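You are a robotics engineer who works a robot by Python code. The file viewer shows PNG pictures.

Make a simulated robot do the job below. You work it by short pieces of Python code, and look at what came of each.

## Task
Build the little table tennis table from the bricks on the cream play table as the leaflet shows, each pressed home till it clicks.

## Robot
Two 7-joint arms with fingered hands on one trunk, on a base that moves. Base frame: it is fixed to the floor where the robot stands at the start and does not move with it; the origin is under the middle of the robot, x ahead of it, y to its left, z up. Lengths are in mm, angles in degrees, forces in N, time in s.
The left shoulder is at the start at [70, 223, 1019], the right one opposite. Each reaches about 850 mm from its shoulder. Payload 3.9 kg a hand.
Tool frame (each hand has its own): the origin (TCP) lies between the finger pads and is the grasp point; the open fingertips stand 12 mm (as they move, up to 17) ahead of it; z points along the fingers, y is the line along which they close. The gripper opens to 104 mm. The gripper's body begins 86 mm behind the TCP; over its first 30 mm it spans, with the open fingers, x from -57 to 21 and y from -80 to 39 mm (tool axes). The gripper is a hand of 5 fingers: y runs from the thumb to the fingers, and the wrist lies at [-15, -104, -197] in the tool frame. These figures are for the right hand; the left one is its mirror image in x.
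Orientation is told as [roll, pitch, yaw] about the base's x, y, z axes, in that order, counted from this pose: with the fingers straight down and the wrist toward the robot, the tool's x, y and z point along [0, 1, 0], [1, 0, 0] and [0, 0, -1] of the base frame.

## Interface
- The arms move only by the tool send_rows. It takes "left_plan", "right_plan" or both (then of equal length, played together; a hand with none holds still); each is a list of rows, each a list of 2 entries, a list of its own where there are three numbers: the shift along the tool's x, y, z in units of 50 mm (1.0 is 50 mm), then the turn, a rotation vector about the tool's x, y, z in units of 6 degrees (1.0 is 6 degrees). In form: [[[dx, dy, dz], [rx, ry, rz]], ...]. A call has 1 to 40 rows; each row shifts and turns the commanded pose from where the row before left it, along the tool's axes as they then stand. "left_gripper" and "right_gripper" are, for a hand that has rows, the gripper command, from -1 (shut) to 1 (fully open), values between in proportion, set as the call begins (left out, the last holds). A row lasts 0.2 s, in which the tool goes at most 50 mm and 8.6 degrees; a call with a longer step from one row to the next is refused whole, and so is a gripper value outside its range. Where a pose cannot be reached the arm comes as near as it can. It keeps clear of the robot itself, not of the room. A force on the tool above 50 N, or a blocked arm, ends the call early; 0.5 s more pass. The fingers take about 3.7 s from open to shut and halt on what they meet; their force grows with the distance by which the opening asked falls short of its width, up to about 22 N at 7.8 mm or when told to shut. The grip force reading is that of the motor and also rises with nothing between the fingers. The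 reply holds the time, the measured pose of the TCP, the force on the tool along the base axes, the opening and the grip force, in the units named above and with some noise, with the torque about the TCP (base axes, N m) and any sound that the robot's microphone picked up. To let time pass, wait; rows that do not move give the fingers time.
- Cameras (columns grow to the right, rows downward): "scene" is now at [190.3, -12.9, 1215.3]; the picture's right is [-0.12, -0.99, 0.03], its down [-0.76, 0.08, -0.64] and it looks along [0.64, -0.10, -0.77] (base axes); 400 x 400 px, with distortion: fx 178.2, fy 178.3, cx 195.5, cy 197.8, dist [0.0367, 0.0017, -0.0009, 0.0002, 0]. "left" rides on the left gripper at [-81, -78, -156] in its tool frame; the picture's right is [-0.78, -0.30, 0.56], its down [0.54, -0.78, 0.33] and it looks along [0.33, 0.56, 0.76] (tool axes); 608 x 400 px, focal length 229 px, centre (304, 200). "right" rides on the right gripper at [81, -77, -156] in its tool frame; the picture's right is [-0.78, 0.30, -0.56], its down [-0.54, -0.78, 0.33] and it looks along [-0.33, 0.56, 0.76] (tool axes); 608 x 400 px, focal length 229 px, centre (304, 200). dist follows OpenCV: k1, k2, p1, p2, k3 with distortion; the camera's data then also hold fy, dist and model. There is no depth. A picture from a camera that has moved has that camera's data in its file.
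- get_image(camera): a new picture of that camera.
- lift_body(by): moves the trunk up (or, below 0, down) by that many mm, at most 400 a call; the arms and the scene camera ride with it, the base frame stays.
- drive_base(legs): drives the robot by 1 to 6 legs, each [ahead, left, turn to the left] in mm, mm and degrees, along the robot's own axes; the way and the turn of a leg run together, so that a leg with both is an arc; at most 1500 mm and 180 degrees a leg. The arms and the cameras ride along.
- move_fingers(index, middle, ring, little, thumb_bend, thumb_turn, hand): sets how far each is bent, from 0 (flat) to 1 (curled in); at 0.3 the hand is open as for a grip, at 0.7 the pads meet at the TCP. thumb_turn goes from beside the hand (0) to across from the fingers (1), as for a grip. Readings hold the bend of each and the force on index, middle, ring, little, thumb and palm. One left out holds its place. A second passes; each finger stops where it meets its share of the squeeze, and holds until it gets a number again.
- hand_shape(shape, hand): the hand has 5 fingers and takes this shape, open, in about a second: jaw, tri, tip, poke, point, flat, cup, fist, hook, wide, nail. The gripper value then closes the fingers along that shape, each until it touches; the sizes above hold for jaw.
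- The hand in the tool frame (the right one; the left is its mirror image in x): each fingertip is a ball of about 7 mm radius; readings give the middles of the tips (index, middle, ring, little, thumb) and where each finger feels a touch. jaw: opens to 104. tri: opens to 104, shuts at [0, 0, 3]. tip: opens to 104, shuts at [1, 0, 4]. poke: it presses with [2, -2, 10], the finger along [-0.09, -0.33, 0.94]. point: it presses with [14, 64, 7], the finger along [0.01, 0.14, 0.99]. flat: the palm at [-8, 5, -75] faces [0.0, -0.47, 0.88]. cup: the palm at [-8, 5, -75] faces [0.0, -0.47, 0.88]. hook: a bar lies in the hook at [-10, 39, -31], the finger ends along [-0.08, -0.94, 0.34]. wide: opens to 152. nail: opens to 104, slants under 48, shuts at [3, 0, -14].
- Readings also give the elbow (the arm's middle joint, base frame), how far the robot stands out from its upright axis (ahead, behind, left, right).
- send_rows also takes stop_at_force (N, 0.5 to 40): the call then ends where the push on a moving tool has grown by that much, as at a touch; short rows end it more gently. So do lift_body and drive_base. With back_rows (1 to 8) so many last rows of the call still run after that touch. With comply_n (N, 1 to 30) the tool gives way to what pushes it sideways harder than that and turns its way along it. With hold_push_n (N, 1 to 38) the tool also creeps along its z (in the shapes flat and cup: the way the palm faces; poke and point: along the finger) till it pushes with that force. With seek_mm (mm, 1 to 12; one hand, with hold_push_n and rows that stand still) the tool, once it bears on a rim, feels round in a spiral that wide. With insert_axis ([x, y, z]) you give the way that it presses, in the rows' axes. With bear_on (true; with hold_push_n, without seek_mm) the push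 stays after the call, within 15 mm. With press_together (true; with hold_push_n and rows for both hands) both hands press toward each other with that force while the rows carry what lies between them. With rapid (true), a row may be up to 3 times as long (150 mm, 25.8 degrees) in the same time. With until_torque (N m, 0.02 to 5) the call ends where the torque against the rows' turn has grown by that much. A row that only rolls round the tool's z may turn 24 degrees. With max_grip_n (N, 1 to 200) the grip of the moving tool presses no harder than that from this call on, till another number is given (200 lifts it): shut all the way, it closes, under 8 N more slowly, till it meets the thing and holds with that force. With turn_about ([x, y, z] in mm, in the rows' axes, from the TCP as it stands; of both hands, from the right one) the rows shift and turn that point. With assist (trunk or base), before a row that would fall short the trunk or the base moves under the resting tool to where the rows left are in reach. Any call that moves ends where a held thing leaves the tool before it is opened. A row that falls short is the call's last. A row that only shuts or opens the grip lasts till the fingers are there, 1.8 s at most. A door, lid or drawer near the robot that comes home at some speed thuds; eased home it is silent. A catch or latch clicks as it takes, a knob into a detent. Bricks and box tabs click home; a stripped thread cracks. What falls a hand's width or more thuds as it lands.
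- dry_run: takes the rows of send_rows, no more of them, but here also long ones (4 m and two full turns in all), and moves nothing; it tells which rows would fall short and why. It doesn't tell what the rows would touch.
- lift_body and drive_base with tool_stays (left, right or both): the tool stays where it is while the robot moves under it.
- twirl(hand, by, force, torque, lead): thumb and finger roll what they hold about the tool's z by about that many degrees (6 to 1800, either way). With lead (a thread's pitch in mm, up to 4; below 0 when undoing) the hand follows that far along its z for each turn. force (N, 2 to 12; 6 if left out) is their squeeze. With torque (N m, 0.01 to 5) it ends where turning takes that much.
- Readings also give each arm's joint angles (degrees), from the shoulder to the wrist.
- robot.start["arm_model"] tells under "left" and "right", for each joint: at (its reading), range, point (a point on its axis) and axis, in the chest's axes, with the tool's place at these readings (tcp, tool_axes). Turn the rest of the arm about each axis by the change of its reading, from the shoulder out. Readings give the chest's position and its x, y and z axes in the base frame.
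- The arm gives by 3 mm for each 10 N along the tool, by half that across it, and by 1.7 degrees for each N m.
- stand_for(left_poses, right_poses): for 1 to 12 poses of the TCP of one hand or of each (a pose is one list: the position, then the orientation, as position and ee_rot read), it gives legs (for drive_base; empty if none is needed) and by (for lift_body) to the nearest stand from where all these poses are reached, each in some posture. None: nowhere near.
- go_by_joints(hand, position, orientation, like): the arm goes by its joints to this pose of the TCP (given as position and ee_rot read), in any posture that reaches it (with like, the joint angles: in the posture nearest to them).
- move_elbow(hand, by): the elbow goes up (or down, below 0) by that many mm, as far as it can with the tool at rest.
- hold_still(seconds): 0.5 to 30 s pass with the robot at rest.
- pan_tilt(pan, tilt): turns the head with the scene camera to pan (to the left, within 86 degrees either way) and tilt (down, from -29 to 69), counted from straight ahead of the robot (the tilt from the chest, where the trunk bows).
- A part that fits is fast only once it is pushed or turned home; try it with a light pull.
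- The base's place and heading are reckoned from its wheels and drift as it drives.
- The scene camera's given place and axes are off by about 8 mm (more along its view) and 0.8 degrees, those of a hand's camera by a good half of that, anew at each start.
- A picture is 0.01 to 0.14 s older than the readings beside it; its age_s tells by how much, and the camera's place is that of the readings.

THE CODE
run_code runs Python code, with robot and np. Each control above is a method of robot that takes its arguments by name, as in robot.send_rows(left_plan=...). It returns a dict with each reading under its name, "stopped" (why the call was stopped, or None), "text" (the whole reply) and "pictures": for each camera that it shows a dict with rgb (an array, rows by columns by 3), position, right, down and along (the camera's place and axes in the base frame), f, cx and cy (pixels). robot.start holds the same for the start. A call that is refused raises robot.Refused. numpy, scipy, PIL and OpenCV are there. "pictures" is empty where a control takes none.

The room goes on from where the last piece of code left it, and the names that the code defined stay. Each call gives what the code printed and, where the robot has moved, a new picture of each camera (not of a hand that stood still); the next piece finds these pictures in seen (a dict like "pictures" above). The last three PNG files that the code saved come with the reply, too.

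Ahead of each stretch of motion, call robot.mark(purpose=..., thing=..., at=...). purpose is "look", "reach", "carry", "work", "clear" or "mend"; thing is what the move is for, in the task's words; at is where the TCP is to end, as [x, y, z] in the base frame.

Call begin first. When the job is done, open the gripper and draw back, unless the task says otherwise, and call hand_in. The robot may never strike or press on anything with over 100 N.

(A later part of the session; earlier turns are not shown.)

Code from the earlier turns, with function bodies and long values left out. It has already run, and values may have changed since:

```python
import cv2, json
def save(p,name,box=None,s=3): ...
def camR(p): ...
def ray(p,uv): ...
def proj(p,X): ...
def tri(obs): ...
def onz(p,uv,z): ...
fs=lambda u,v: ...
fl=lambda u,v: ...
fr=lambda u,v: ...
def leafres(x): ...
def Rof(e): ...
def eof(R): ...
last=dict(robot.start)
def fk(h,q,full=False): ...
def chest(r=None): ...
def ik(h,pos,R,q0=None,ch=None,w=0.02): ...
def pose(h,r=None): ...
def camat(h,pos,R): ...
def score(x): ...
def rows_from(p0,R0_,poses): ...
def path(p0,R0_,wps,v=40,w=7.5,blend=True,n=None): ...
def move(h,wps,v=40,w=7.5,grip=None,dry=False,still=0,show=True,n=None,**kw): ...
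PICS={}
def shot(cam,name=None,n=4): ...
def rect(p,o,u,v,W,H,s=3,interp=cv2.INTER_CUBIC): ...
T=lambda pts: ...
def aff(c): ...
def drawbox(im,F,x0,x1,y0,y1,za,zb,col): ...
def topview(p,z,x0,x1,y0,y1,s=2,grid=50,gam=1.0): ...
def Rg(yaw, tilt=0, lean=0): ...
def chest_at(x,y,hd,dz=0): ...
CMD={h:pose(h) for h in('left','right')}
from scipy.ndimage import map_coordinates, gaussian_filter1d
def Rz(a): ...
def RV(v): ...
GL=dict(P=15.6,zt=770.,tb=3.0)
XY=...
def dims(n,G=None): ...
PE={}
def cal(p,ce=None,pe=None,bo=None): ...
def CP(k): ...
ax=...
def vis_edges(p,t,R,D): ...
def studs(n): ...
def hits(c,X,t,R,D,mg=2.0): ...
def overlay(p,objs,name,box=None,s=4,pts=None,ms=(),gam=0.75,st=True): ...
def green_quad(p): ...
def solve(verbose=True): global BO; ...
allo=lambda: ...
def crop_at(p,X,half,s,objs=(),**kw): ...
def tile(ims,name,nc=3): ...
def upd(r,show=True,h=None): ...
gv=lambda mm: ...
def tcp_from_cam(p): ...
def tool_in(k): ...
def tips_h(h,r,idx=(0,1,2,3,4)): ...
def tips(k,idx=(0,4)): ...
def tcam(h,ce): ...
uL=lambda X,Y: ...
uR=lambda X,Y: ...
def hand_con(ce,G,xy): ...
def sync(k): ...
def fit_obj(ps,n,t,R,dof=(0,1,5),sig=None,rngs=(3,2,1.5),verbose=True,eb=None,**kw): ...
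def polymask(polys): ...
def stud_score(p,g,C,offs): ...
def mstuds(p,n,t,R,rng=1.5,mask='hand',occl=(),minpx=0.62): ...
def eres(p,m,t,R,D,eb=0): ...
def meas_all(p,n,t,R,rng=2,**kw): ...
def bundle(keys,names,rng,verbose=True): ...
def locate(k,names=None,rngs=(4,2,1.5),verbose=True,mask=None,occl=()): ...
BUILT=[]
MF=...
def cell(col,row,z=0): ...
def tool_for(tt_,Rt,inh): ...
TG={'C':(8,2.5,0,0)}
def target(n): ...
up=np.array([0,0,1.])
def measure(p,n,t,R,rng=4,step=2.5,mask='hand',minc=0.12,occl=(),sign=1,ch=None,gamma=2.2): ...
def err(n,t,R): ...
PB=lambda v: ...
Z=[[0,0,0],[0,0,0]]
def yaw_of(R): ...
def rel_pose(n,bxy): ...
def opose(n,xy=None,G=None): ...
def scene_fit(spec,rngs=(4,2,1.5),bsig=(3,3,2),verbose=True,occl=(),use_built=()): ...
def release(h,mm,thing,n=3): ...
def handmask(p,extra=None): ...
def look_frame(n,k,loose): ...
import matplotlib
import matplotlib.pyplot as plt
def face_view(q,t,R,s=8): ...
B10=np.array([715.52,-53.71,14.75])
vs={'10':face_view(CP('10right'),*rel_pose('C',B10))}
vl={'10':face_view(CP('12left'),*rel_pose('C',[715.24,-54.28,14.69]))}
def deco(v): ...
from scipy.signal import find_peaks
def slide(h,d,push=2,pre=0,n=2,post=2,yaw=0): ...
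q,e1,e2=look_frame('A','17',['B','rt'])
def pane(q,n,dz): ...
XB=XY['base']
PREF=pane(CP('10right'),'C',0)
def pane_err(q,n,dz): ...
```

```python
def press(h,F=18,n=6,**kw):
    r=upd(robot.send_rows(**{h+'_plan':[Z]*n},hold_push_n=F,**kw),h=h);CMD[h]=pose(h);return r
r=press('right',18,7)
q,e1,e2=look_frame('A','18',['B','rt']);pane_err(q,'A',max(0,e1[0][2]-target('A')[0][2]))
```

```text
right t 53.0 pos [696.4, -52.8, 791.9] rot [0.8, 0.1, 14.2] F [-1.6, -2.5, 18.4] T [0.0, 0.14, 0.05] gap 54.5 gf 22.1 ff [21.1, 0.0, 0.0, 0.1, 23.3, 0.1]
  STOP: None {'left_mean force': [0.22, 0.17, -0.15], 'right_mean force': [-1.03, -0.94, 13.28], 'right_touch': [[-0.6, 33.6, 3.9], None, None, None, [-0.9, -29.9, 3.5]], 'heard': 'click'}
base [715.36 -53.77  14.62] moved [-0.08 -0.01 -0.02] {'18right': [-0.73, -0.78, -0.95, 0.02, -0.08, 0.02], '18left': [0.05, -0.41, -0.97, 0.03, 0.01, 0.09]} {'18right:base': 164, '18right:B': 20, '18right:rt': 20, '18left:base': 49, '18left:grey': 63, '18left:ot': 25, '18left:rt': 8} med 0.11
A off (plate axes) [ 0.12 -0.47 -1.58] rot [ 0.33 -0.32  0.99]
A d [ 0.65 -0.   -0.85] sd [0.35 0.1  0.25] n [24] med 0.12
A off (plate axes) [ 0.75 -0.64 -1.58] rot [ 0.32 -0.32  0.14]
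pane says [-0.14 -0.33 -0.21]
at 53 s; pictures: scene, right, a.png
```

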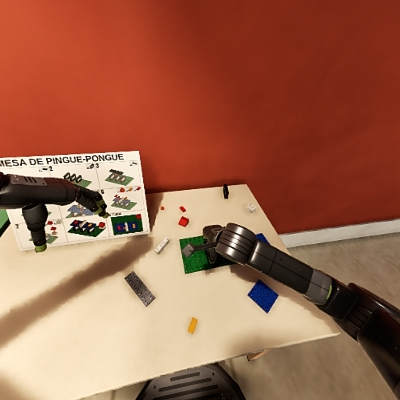

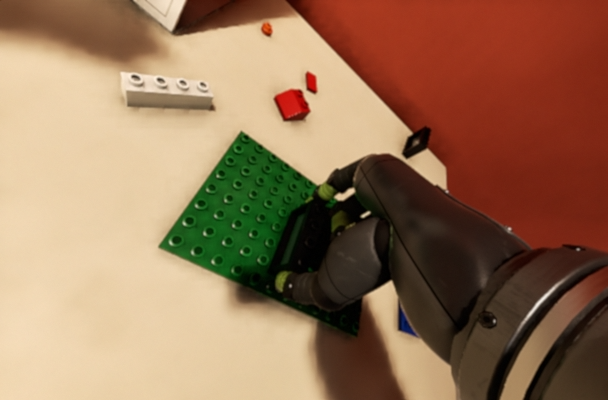

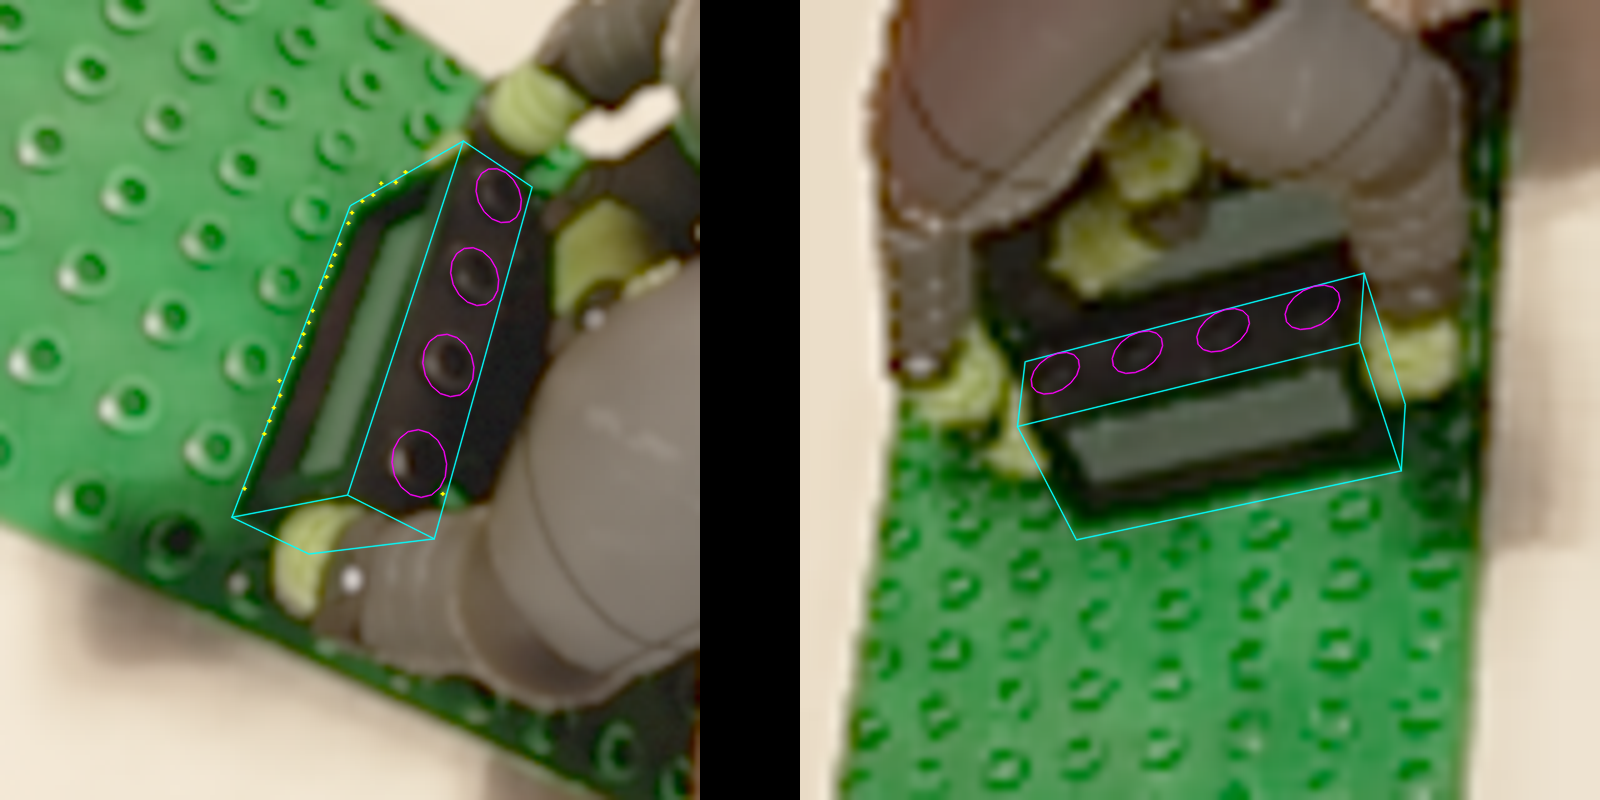

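```python
BUILT.append('A');sync(q)
def release(h,mm,thing,n=2):
    robot.mark(purpose='clear',thing=thing,at=(CMD[h][0]+[0,0,45]).tolist())
    F=max(0,last[h+'_ft_force'][2]-1.5);R=CMD[h][1]
    upd(robot.send_rows(**{h+'_plan':[[(R.T@up*0.3*F/50).tolist(),[0,0,0]]]+[Z]*n,h+'_gripper':gv(mm)}),h=h)
release('right',82,'black window frame')
p0,R0_=CMD['right'];x,y,a=XY['B'];g0=np.array([x,y,GL['zt']+25])
wp=[(p0+55*up,R0_),(g0+60*up,Rg(a)),(g0+12*up,Rg(a))]
r=move('right',wp,v=32,dry=True)
if last['right_finger_gap']>68 and 'every row' in r['text']:
    robot.mark(purpose='reach',thing='black window frame',at=g0.tolist())
    move('right',wp,v=32);print(last['right_joint angles'])
    for c in('right','left'): shot(c,'19'+c,12)
    PICS['19right']['mask']=handmask(PICS['19right'])
    q=locate('19right',['B','rt']);tt,RR=tool_in(q);print(tt,RR.T@(opose('B')[0]-tt))
    overlay(q,allo(),'a.png',(180,140,400,340),4,pts=tips(q),gam=.5)
```

```text
sync right [-2.4   1.63 -1.35] [-0.13 -0.01  0.09]
right t 54.0 pos [695.5, -52.1, 787.2] rot [0.5, 0.5, 14.0] F [-0.6, 0.4, -0.1] T [0.07, -0.01, -0.03] gap 83.1 gf 0.0 ff [0.0, 0.1, 0.0, 0.1, 0.1, 0.1]
  STOP: None {'left_mean force': [0.17, 0.28, 0.06], 'right_mean force': [0.01, 0.28, 1.55]}
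every row is in reach
right fingertips at the last pose, as now bent (base frame): [[1073.0, -137.0, 788.0], [1020.0, -148.0, 846.0], [1016.0, -164.0, 854.0], [1017.0, -176.0, 861.0], [974.0, -141.0, 790.0]]
right t 57.6 pos [1021.6, -138.5, 793.9] rot [-0.2, 0.6, 2.3] F [-0.4, 1.0, -0.2] T [-0.01, 0.02, 0.01] gap 81.8 gf 0.1 ff [0.1, 0.1, 0.0, 0.0, 0.0, 0.0]
[73.7, 11.3, -41.1, 26.2, 31.4, -53.1, 17.4]
19right pe [-0.52  1.41  0.31  0.08  0.01 -0.  ] {'B': 64, 'rt': 0} med 0.08
[1020.64 -135.58  791.51] [-1.47 -0.73 31.44]
at 58 s; pictures: scene, right, a.png
```

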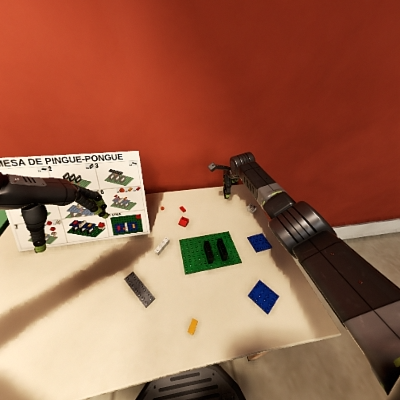

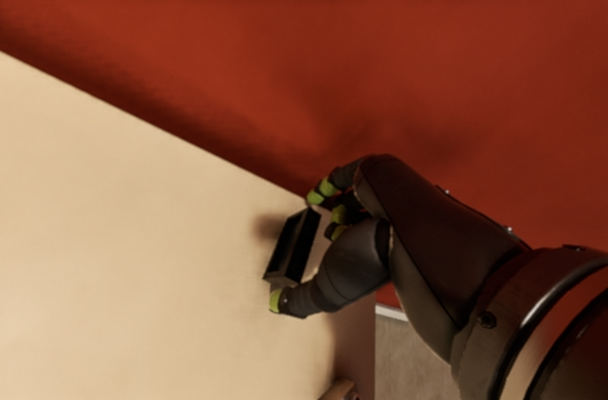

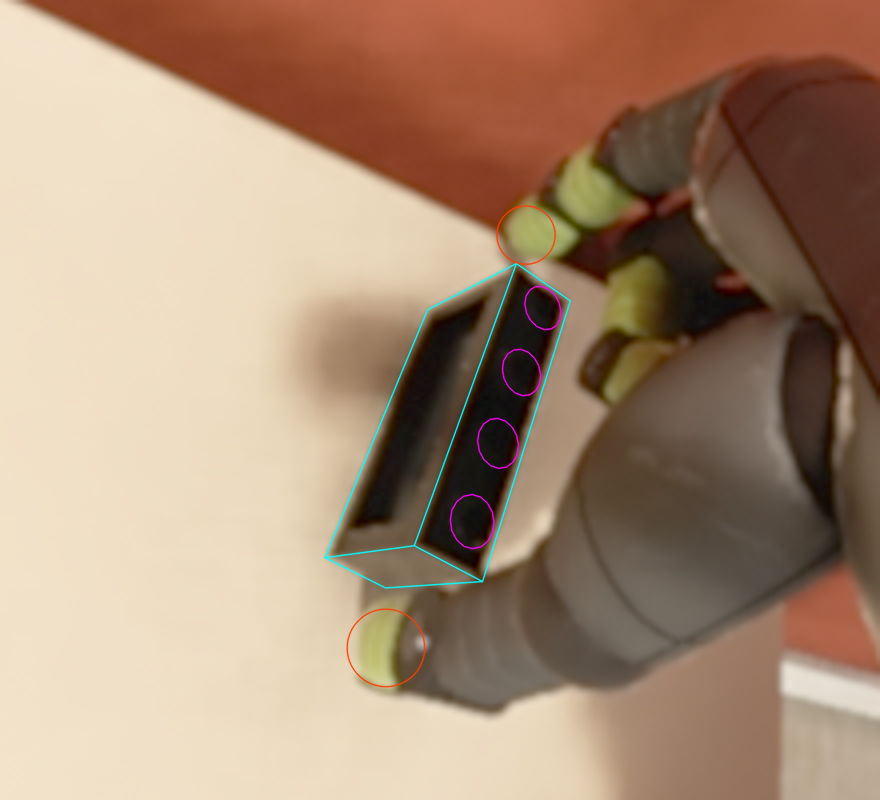

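```python
def release(h,mm,thing,n=2):
    robot.mark(purpose='clear',thing=thing,at=(CMD[h][0]+[0,0,45]).tolist())
    F=max(0,last[h+'_ft_force'][2]-2);R=CMD[h][1];z0=last[h+'_position'][2]
    upd(robot.send_rows(**{h+'_plan':[[(R.T@up*0.5*F/50).tolist(),[0,0,0]]]+[Z]*n,h+'_gripper':gv(mm)}),h=h)
    CMD[h]=(CMD[h][0]+up*(last[h+'_position'][2]-z0),R)
sync(q);t,R=opose('B');Rt=Rg(XY['B'][2]);g0=t-Rt@[-0.8,1.5,25]
move('right',[(g0,Rt)],n=2,still=4,grip=-1);print(last['right_fingertips'])
for c in('right','left'): shot(c,'20'+c,12)
ql,=scene_fit({'20left':['base','grey','ot','rt']})
PE['20right']=PE['19right'];q=CP('20right');tt,RR=tool_in(q);q['mask']=MF
t,R,ms=fit_obj([q],'B',t,R,rngs=(4,3,2,1.5));INH=(RR.T@(t-tt),RR.T@R);print(INH[0],yaw_of(R)-eof(RR)[2])
fit_obj([q],'B',t,R,dof=(0,1,3,5));
overlay(q,[('B',t,R)],'b.png',(220,170,360,330),4,gam=.5,ms=ms)
assert 50<last['right_finger_gap']<62 and last['right_finger forces'][0]>15
sync(q);p0,R0_=CMD['right'];pt,Rt=tool_for(*target('B'),INH)
robot.mark(purpose='carry',thing='black window frame',at=pt.tolist())
move('right',[(p0+45*up,R0_),(pt+55*up,Rt),(pt+11*up,Rt)],v=30)
q,e1,e2=look_frame('B','21',['rt','grey']);pe_=pane_err(q,'B',e1[0][2]-target('B')[0][2])
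```

```text
sync right [ 0.99  1.63 -5.57] [-0.23  0.59  0.13]
right t 59.5 pos [1018.9, -140.9, 785.4] rot [-0.3, 0.1, 2.3] F [0.0, -0.6, 2.0] T [0.01, 0.01, -0.02] gap 53.8 gf 21.9 ff [21.8, 0.0, 0.0, 0.0, 21.6, 0.0]
  STOP: None {'left_mean force': [0.24, 0.01, 0.01], 'right_mean force': [0.26, 0.13, -0.14], 'right_touch': [[1.1, 31.3, 4.0], None, None, None, [1.3, -32.0, 3.6]]}
[[1.2, 34.9, 3.9], [-8.9, -2.3, -55.4], [-25.0, -7.1, -62.4], [-35.7, -7.2, -68.2], [0.2, -36.8, 3.6]]
base [714.89 -54.03  14.49] moved [-0.47 -0.26 -0.13] {'20left': [-0.22, -0.01, -0.61, -0.04, -0.02, -0.0]} {'20left:base': 98, '20left:grey': 63, '20left:ot': 26, '20left:rt': 8} med 0.1
B d [-0.48  0.11  0.56] sd [0.12 0.04 0.14] n [58] med 0.06
[-0.4   1.78 25.06] 0.382118776413948
B d [ 0.01 -0.    0.19  0.01] sd [0.12 0.04 0.16 0.13] n [59] med 0.05
sync right [-0.72 -0.2   0.06] [-0.25  0.08  0.18]
right t 63.3 pos [684.9, -3.1, 801.2] rot [-0.1, -0.3, 13.6] F [0.6, 0.8, -0.2] T [0.0, -0.02, -0.02] gap 53.2 gf 22.2 ff [20.5, 0.1, 0.1, 0.1, 20.6, 0.0]
  STOP: None {'right_touch': [[0.0, 31.1, 4.9], None, None, None, [2.6, -31.5, 3.3]]}
base [715.36 -53.91  14.68] moved [0.47 0.12 0.19] {'21right': [-1.13, -0.8, -1.06, -0.05, 0.01, 0.0], '21left': [-0.09, -0.4, -0.47, -0.02, 0.02, 0.06]} {'21right:base': 116, '21right:rt': 16, '21right:grey': 12, '21left:base': 34, '21left:grey': 65, '21left:ot': 13, '21left:rt': 8} med 0.1
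B off (plate axes) [-0.01  2.74  8.9 ] rot [ 0.09 -0.37 -0.58]
B d [-0.79  0.5  -3.13] sd [0.32 0.08 0.22] n [30] med 0.16
B off (plate axes) [-0.65  3.42  8.9 ] rot [ 0.08 -0.37 -3.71]
pane says [-0.51  2.99 -3.16]
at 63 s; pictures: scene, right, b.png, a.png
```

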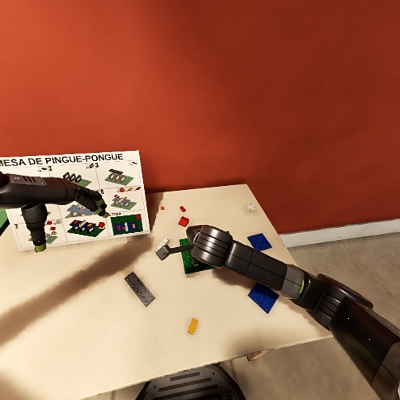

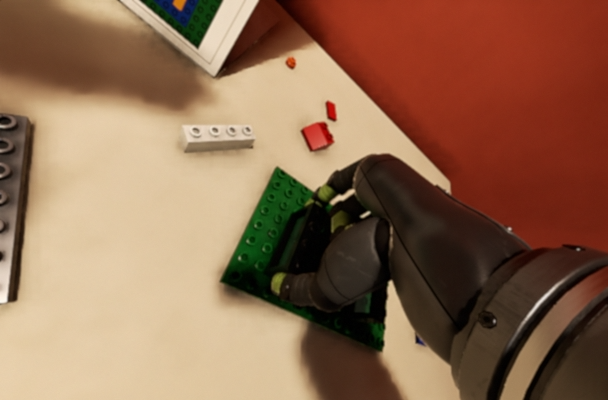

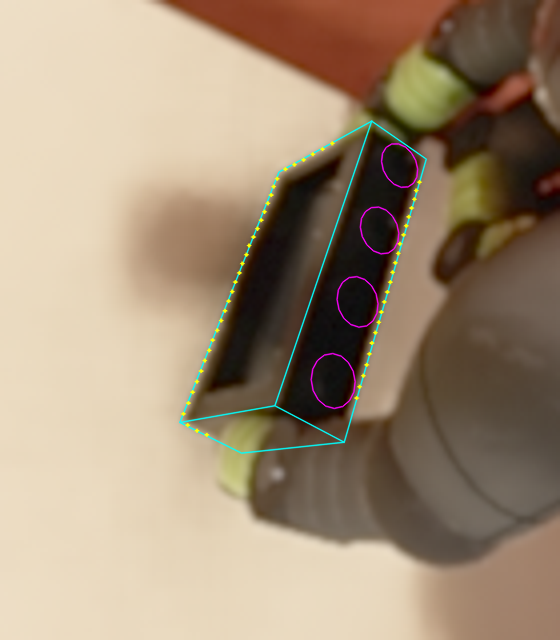

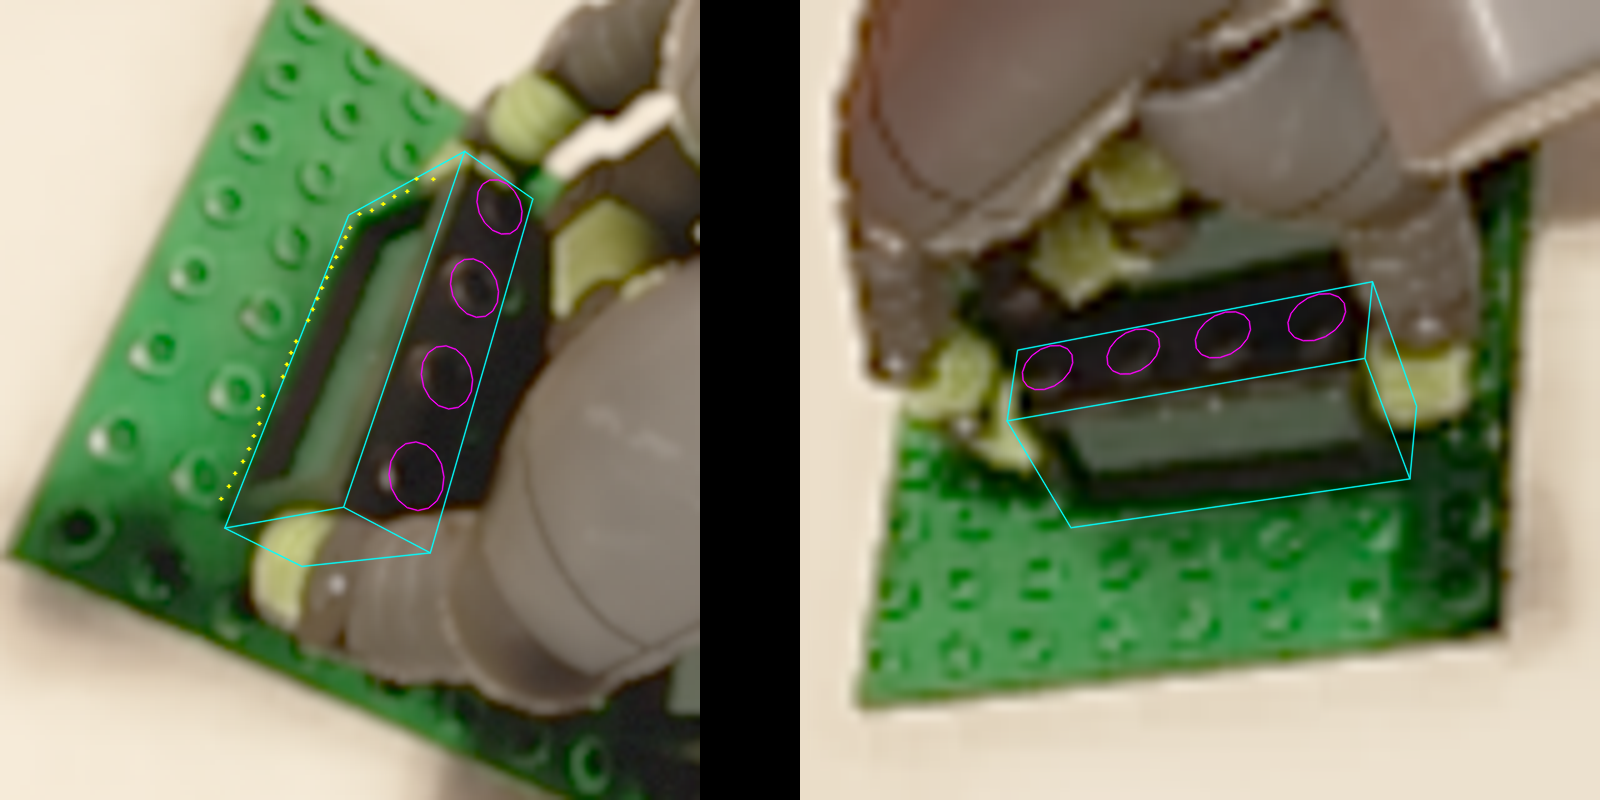

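```python
def nudge(h,d,yaw=0,about=None,n=3,**kw):
    p0,R0_=CMD[h];c=p0 if about is None else np.array(about);Zr=Rz(yaw)
    return move(h,[(c+Zr@(p0-c)+PB(d),Zr@R0_)],n=n,**kw)
sync(q);nudge('right',[0.5,-2.9,-4.8],3.2,about=e1[0])
q,e1,e2=look_frame('B','22',['rt','grey']);pe_=pane_err(q,'B',e1[0][2]-target('B')[0][2])
```

```text
sync right [-0.55  2.6  -2.11] [ 0.18 -0.33 -0.39]
right t 64.2 pos [686.4, -6.7, 797.2] rot [-0.3, -0.2, 16.7] F [-0.5, -0.3, 0.6] T [0.03, 0.02, 0.0] gap 53.1 gf 22.1 ff [20.6, 0.1, 0.1, 0.0, 20.6, 0.1]
  STOP: None {'right_touch': [[-0.2, 31.6, 3.9], None, None, None, [1.5, -32.3, 3.1]]}
base [715.28 -54.01  14.66] moved [-0.08 -0.1  -0.01] {'22right': [-0.47, -0.24, -0.34, -0.03, -0.05, 0.02], '22left': [0.0, -0.37, -0.45, -0.02, 0.02, 0.05]} {'22right:base': 120, '22right:rt': 14, '22right:grey': 10, '22left:base': 33, '22left:grey': 63, '22left:ot': 13, '22left:rt': 8} med 0.1
B off (plate axes) [-0.03 -1.85  5.47] rot [-0.1  -0.2   2.56]
B d [ 0.01 -0.29 -2.13] sd [0.2  0.07 0.18] n [33] med 0.08
B off (plate axes) [-0.1  -2.14  5.47] rot [-0.1  -0.2   0.43]
pane says [-0.5  -2.24  0.17]
at 64 s; pictures: scene, right, a.png
```

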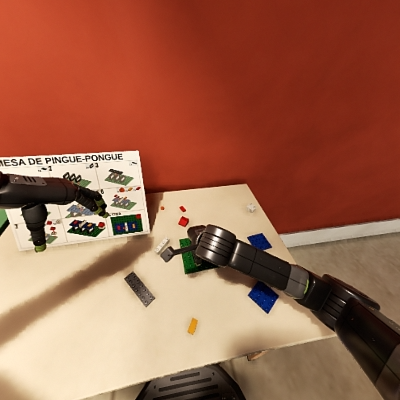

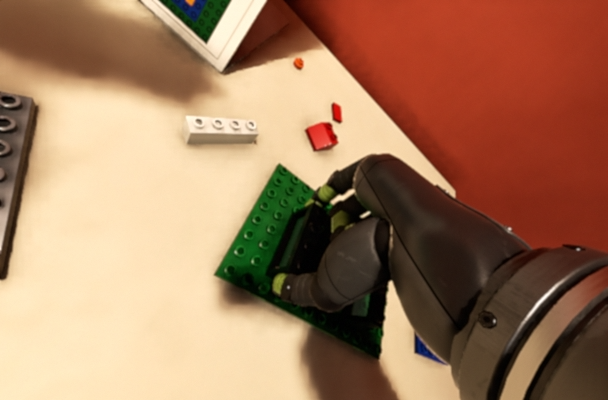

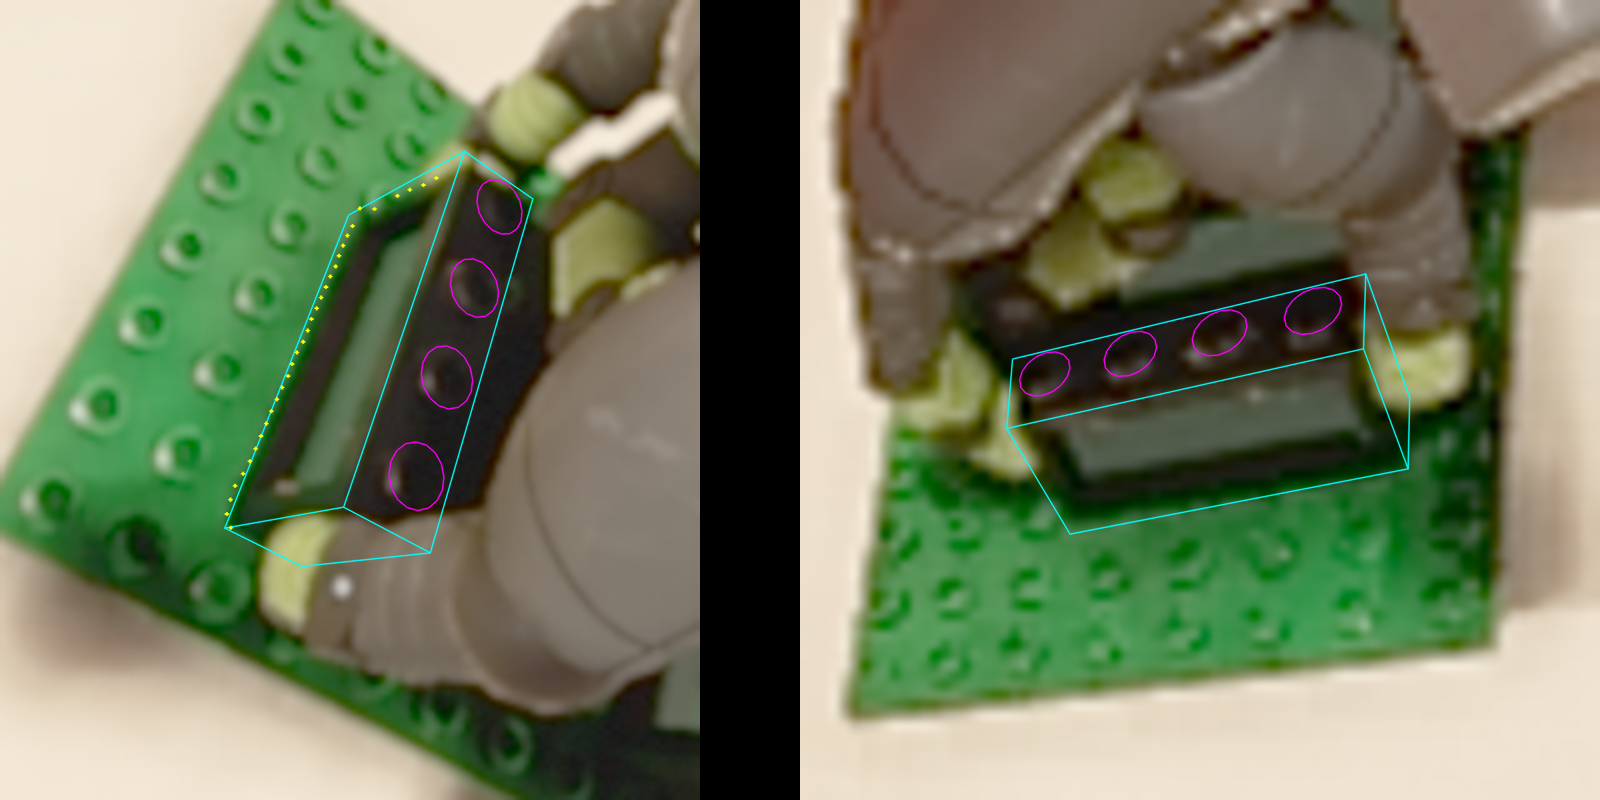

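```python
slide('right',(0.4,1.9),yaw=-0.2,push=2.5,n=1,post=3)
q,e1,e2=look_frame('B','23',['rt','grey']);pe_=pane_err(q,'B',e1[0][2]-target('B')[0][2])
```

```text
right t 65.2 pos [686.7, -5.2, 796.2] rot [-0.3, -0.1, 16.7] F [0.1, -0.7, 3.7] T [-0.02, 0.05, -0.03] gap 53.0 gf 22.0 ff [21.8, 0.0, 0.0, 0.0, 21.8, 0.0]
  STOP: None {'left_mean force': [-0.31, 0.0, -0.22], 'right_mean force': [0.2, -0.19, 1.9], 'right_touch': [[-0.1, 30.7, 3.5], None, None, None, [-1.3, -32.7, 2.6]]}
base [715.2  -53.95  14.66] moved [-0.08  0.06 -0.  ] {'23right': [-0.82, -0.81, 0.36, -0.02, -0.03, 0.04], '23left': [0.03, -0.33, -0.41, -0.01, 0.03, 0.06]} {'23right:base': 116, '23right:rt': 14, '23right:grey': 11, '23left:base': 34, '23left:grey': 63, '23left:ot': 13, '23left:rt': 8} med 0.1
B off (plate axes) [0.91 0.16 3.56] rot [-0.07 -0.22  2.49]
B d [ 0.52 -1.36 -0.07] sd [0.15 0.06 0.17] n [35] med 0.1
B off (plate axes) [ 1.07 -1.29  3.56] rot [-0.07 -0.22  2.43]
pane says [ 0.68 -1.24  2.02]
at 65 s; pictures: scene, a.png
```

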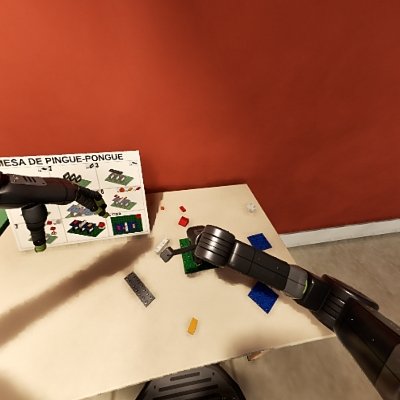

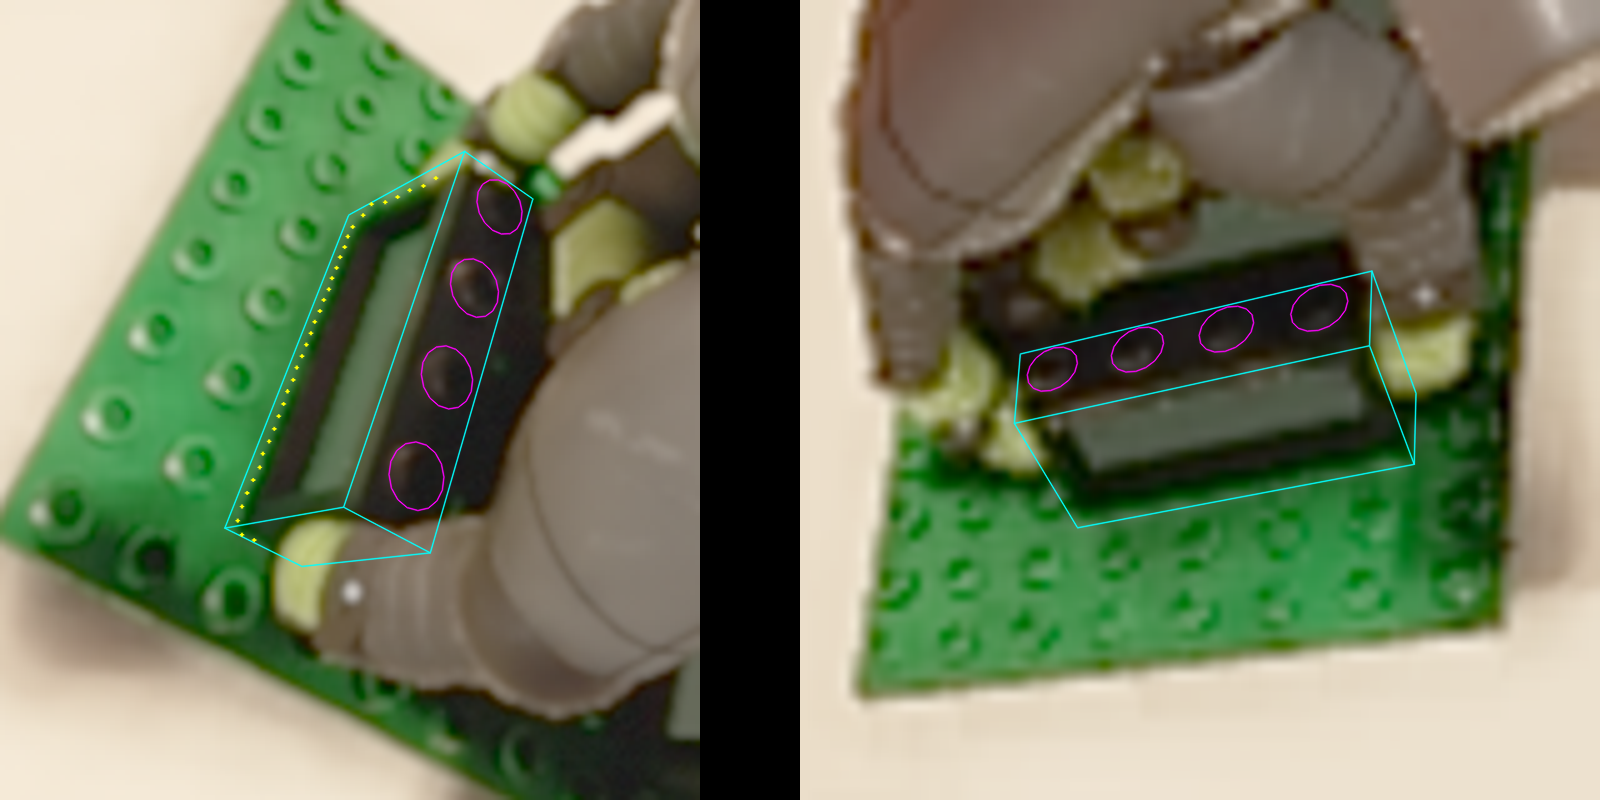

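```python
slide('right',(-0.7,1.2),yaw=-2.1,push=2.5,n=2,post=1)
q,e1,e2=look_frame('B','24',['rt','grey']);pe_=pane_err(q,'B',e1[0][2]-target('B')[0][2]);print(last['right_fingertips'])
```

```text
right t 66.3 pos [686.5, -5.1, 796.4] rot [-0.3, 0.0, 14.6] F [0.8, -0.4, 2.5] T [-0.04, 0.06, 0.01] gap 53.0 gf 22.3 ff [21.6, 0.0, 0.1, 0.0, 21.3, 0.1]
  STOP: None {'right_touch': [[0.2, 30.8, 4.1], None, None, None, [-0.5, -32.7, 2.9]]}
base [715.4  -53.9   14.71] moved [0.19 0.05 0.05] {'24right': [-0.85, -0.59, -1.11, 0.06, 0.01, -0.03], '24left': [-0.08, -0.34, -0.46, -0.02, 0.02, 0.07]} {'24right:base': 118, '24right:rt': 16, '24right:grey': 8, '24left:base': 33, '24left:grey': 65, '24left:ot': 13, '24left:rt': 8} med 0.11
B off (plate axes) [0.73 0.31 3.8 ] rot [-0.17 -0.06  0.44]
B d [ 1.14 -1.7   0.17] sd [0.28 0.08 0.19] n [34] med 0.09
B off (plate axes) [ 1.4  -1.63  3.8 ] rot [-0.17 -0.06  0.6 ]
pane says [ 0.72 -1.24  0.26]
[[-0.1, 35.2, 4.1], [-8.5, -1.5, -58.9], [-24.8, -4.0, -65.7], [-37.3, -6.3, -71.3], [-1.3, -36.9, 3.1]]
at 66 s; pictures: scene, a.png
```

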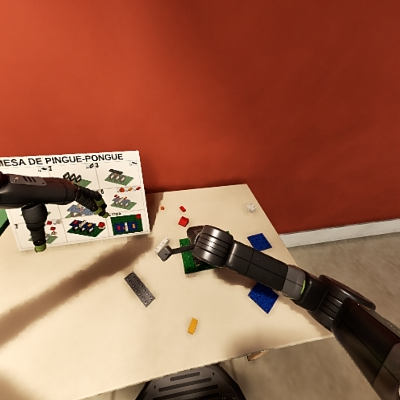

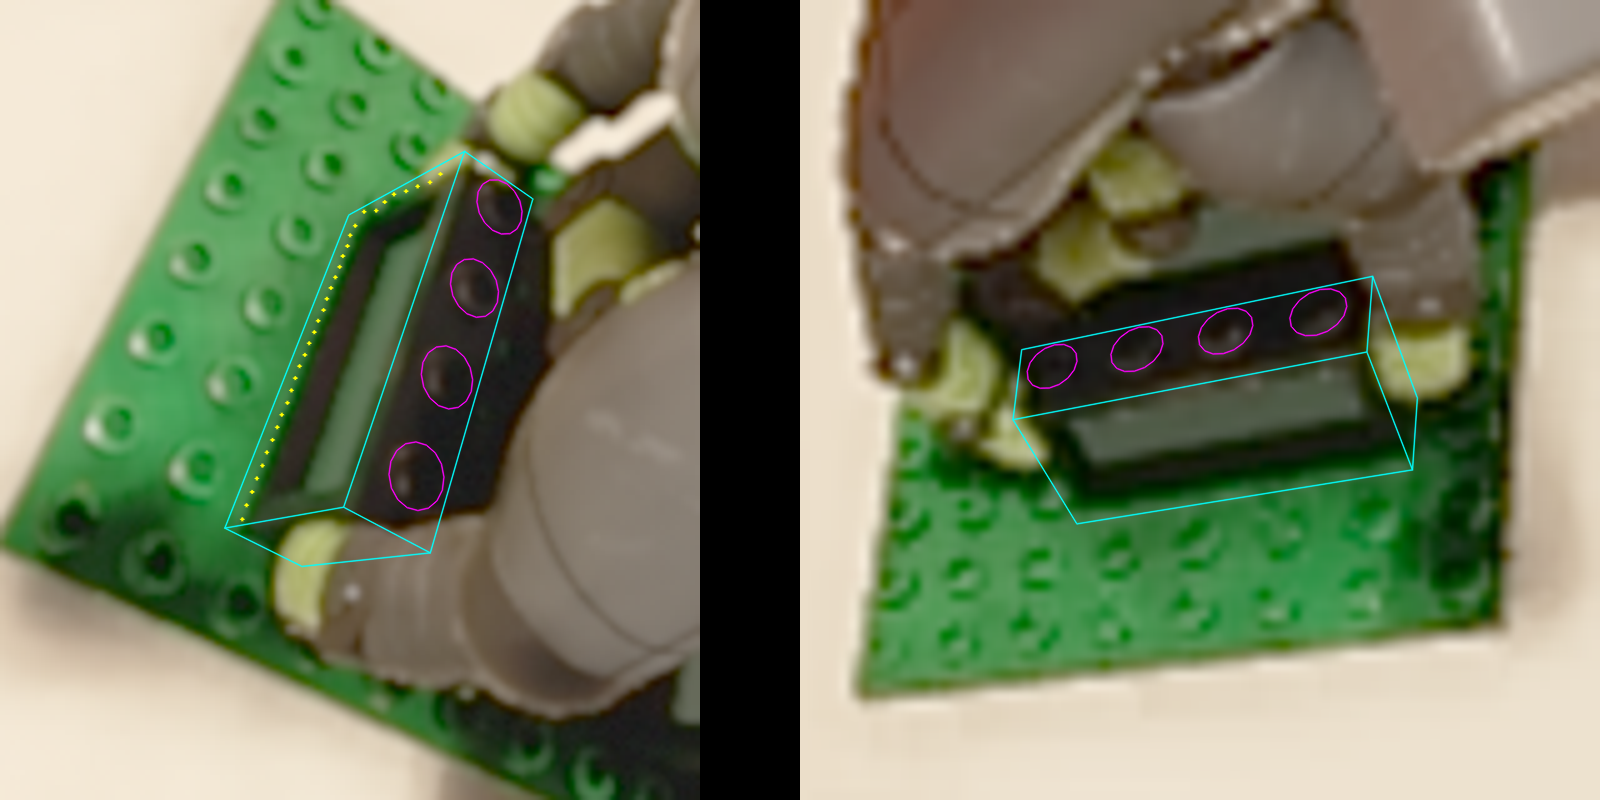

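```python
slide('right',(-0.7,1.3),push=2,n=2,post=1)
q,e1,e2=look_frame('B','25',['rt','grey']);pe_=pane_err(q,'B',e1[0][2]-target('B')[0][2])
```

```text
right t 67.3 pos [685.2, -2.6, 794.8] rot [-0.4, 0.0, 14.7] F [-0.3, -1.2, 1.3] T [-0.02, 0.01, 0.04] gap 53.0 gf 22.0 ff [21.3, 0.0, 0.1, 0.0, 21.0, 0.0]
  STOP: None {'right_touch': [[-0.9, 31.0, 4.8], None, None, None, [-0.2, -31.5, 3.1]]}
base [714.61 -53.47  14.79] moved [-0.79  0.43  0.08] {'25right': [-1.25, -0.75, 0.31, -0.03, -0.1, 0.02], '25left': [-0.09, -0.3, -0.49, -0.02, 0.02, 0.07]} {'25right:base': 118, '25right:rt': 16, '25right:grey': 10, '25left:base': 33, '25left:grey': 67, '25left:ot': 13, '25left:rt': 8} med 0.12
B off (plate axes) [-0.04  1.55  3.08] rot [-0.13 -0.07  0.43]
B d [ 0.89 -1.53 -0.43] sd [0.28 0.08 0.18] n [33] med 0.08
B off (plate axes) [ 0.43 -0.16  3.08] rot [-0.13 -0.07 -0.  ]
pane says [ 0.04  0.23 -0.39]
at 67 s; pictures: scene, a.png
```

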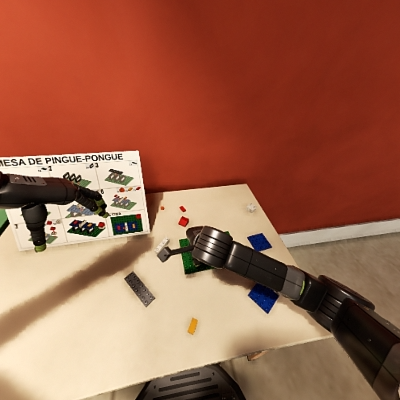

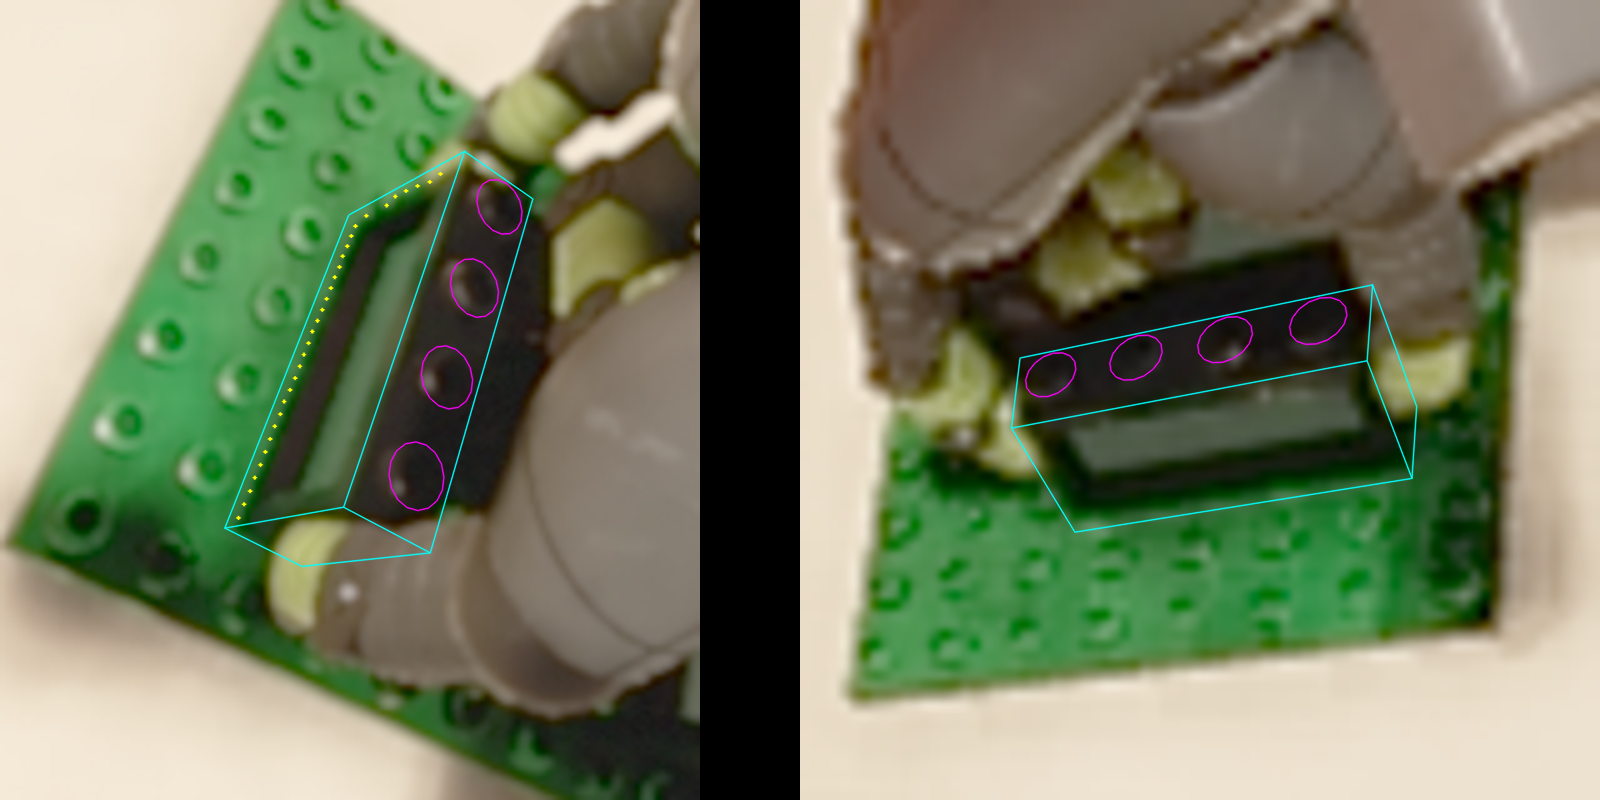

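```python
robot.mark(purpose='work',thing='black window frame',at=(CMD['right'][0]-3*up).tolist())
r=press('right',18,6)
q,e1,e2=look_frame('B','26',['rt','grey']);pe_=pane_err(q,'B',0)
```

```text
right t 68.7 pos [684.5, -2.2, 790.8] rot [-0.3, -0.4, 14.8] F [-0.2, -4.4, 17.4] T [-0.04, 0.21, 0.0] gap 53.9 gf 22.0 ff [20.4, 0.0, 0.1, 0.0, 22.5, 0.0]
  STOP: None {'left_mean force': [-0.09, 0.11, -0.13], 'right_mean force': [-0.98, -1.92, 11.25], 'right_touch': [[-1.7, 30.6, 3.8], None, None, None, [-1.0, -32.9, 2.8]], 'heard': 'click'}
base [714.34 -53.27  14.8 ] moved [-0.27  0.2   0.01] {'26right': [-0.97, -1.11, 0.37, -0.01, 0.09, 0.02], '26left': [-0.39, -1.18, -0.42, -0.08, 0.11, 0.05]} {'26right:base': 112, '26right:rt': 17, '26right:grey': 8, '26left:base': 34, '26left:grey': 66, '26left:ot': 13, '26left:rt': 8} med 0.12
B off (plate axes) [ 0.4   1.97 -1.5 ] rot [ 0.09 -0.48  0.41]
B d [ 0.37 -1.34 -2.78] sd [0.17 0.12 0.3 ] n [26] med 0.34
B off (plate axes) [ 0.42  0.57 -1.5 ] rot [ 0.07 -0.48 -2.37]
pane says [-0.26  0.16 -0.29]
at 69 s; pictures: scene, right, a.png
```

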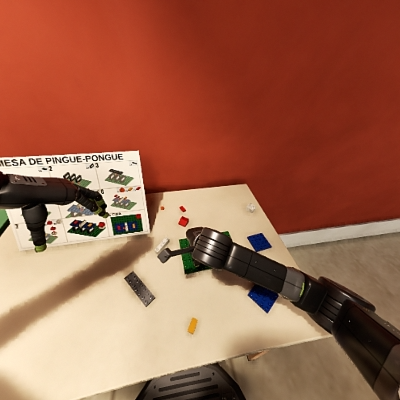

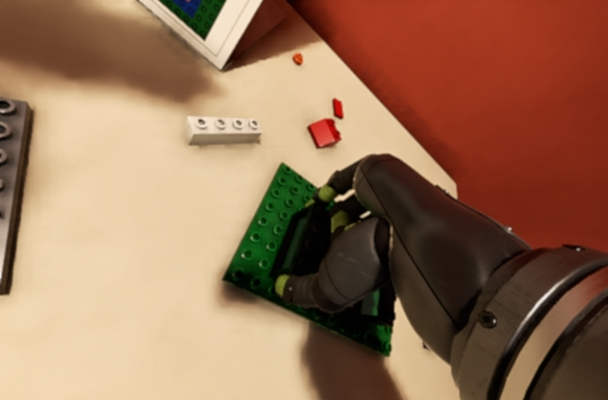

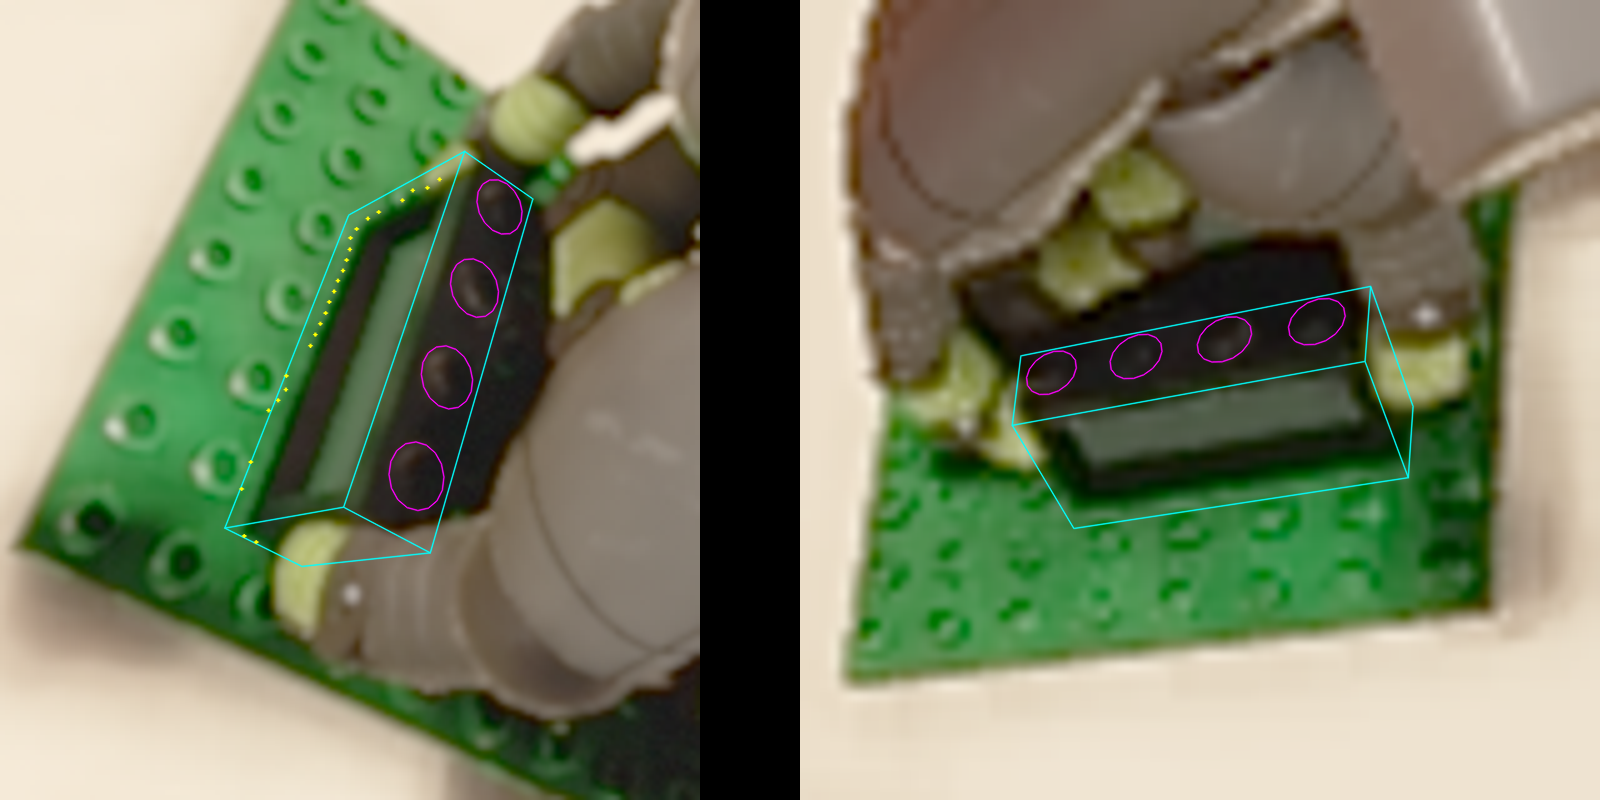

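```python
BUILT.append('B');sync(q);TG.update(b2=(7.5,2.5,44.8,0),b1=(2.5,2.5,44.8,0))
release('right',82,'black window frame')
p0,R0_=CMD['right'];x,y,a=XY['b2'];g0=np.array([x,y,850])
wp=[(p0+58*up,R0_),(g0,Rg(a))]
r=move('right',wp+[(g0-80*up,Rg(a))],v=32,dry=True)
assert last['right_finger_gap']>68 and 'every row' in r['text']
robot.mark(purpose='clear',thing='black window frame',at=g0.tolist())
move('right',wp,v=32);print(last['right_joint angles'])
t,R=opose('grey');Rt=Rg(XY['grey'][2]-90);g1=t+R@[21.5,0,0]+up*10.5;print(g1,Rt[:,0])
robot.mark(purpose='reach',thing='grey 2x7 plate',at=g1.tolist())
upd(robot.hand_shape(shape='tri',hand='left'),h='left')
CMD['left']=tool_in(CP('26left'))
move('left',[(g1+70*up,Rt),(g1+22*up,Rt)],v=30,grip=gv(46));print(last['left_fingertips'],last['left_joint angles'])
for c in('right','left','scene'): shot(c,'27'+c,12)
for h in('left','right'):PICS['27'+h]['mask']=handmask(PICS['27'+h])
q,ql=scene_fit({'27right':['base','b2','b1','rt'],'27left':['base','grey','ot']},rngs=(6,3,2,1.5))
overlay(ql,allo(),'a.png',(200,0,608,380),3,pts=tips(ql,(0,1,4)),gam=.55);overlay(q,allo(),'b.png',(130,0,400,350),3,gam=.55)
```

```text
sync right [-2.06  0.95 -0.77] [0.14 0.04 0.03]
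right t 69.8 pos [684.9, -2.3, 789.9] rot [-0.3, 0.1, 14.7] F [0.0, -0.5, -0.4] T [0.02, -0.01, 0.02] gap 81.3 gf 0.0 ff [0.0, 0.1, 0.0, 0.0, 0.0, 0.0]
  STOP: None {'left_mean force': [0.35, -0.05, 0.02], 'right_mean force': [-0.29, -0.29, 0.47]}
right hand would fall short: row 9, 10 (row 9: joint 4 at its end (1 is at the shoulder); short by 32.0 mm and 4.0 degrees; another posture of the arm reaches the last pose; with assist the robot looks for a place from which the rows are in reach)
right fingertips at the last pose, as now bent (base frame): [[614.0, -176.0, 766.0], [585.0, -219.0, 822.0], [595.0, -232.0, 831.0], [603.0, -241.0, 837.0], [548.0, -246.0, 768.0]]
Traceback (most recent call last):
  File "code48", line 7, in <module>
    assert last['right_finger_gap']>68 and 'every row' in r['text']
           ^^^^^^^^^^^^^^^^^^^^^^^^^^^^^^^^^^^^^^^^^^^^^^^^^^^^^^^^
AssertionError
at 70 s; pictures: scene, right
```

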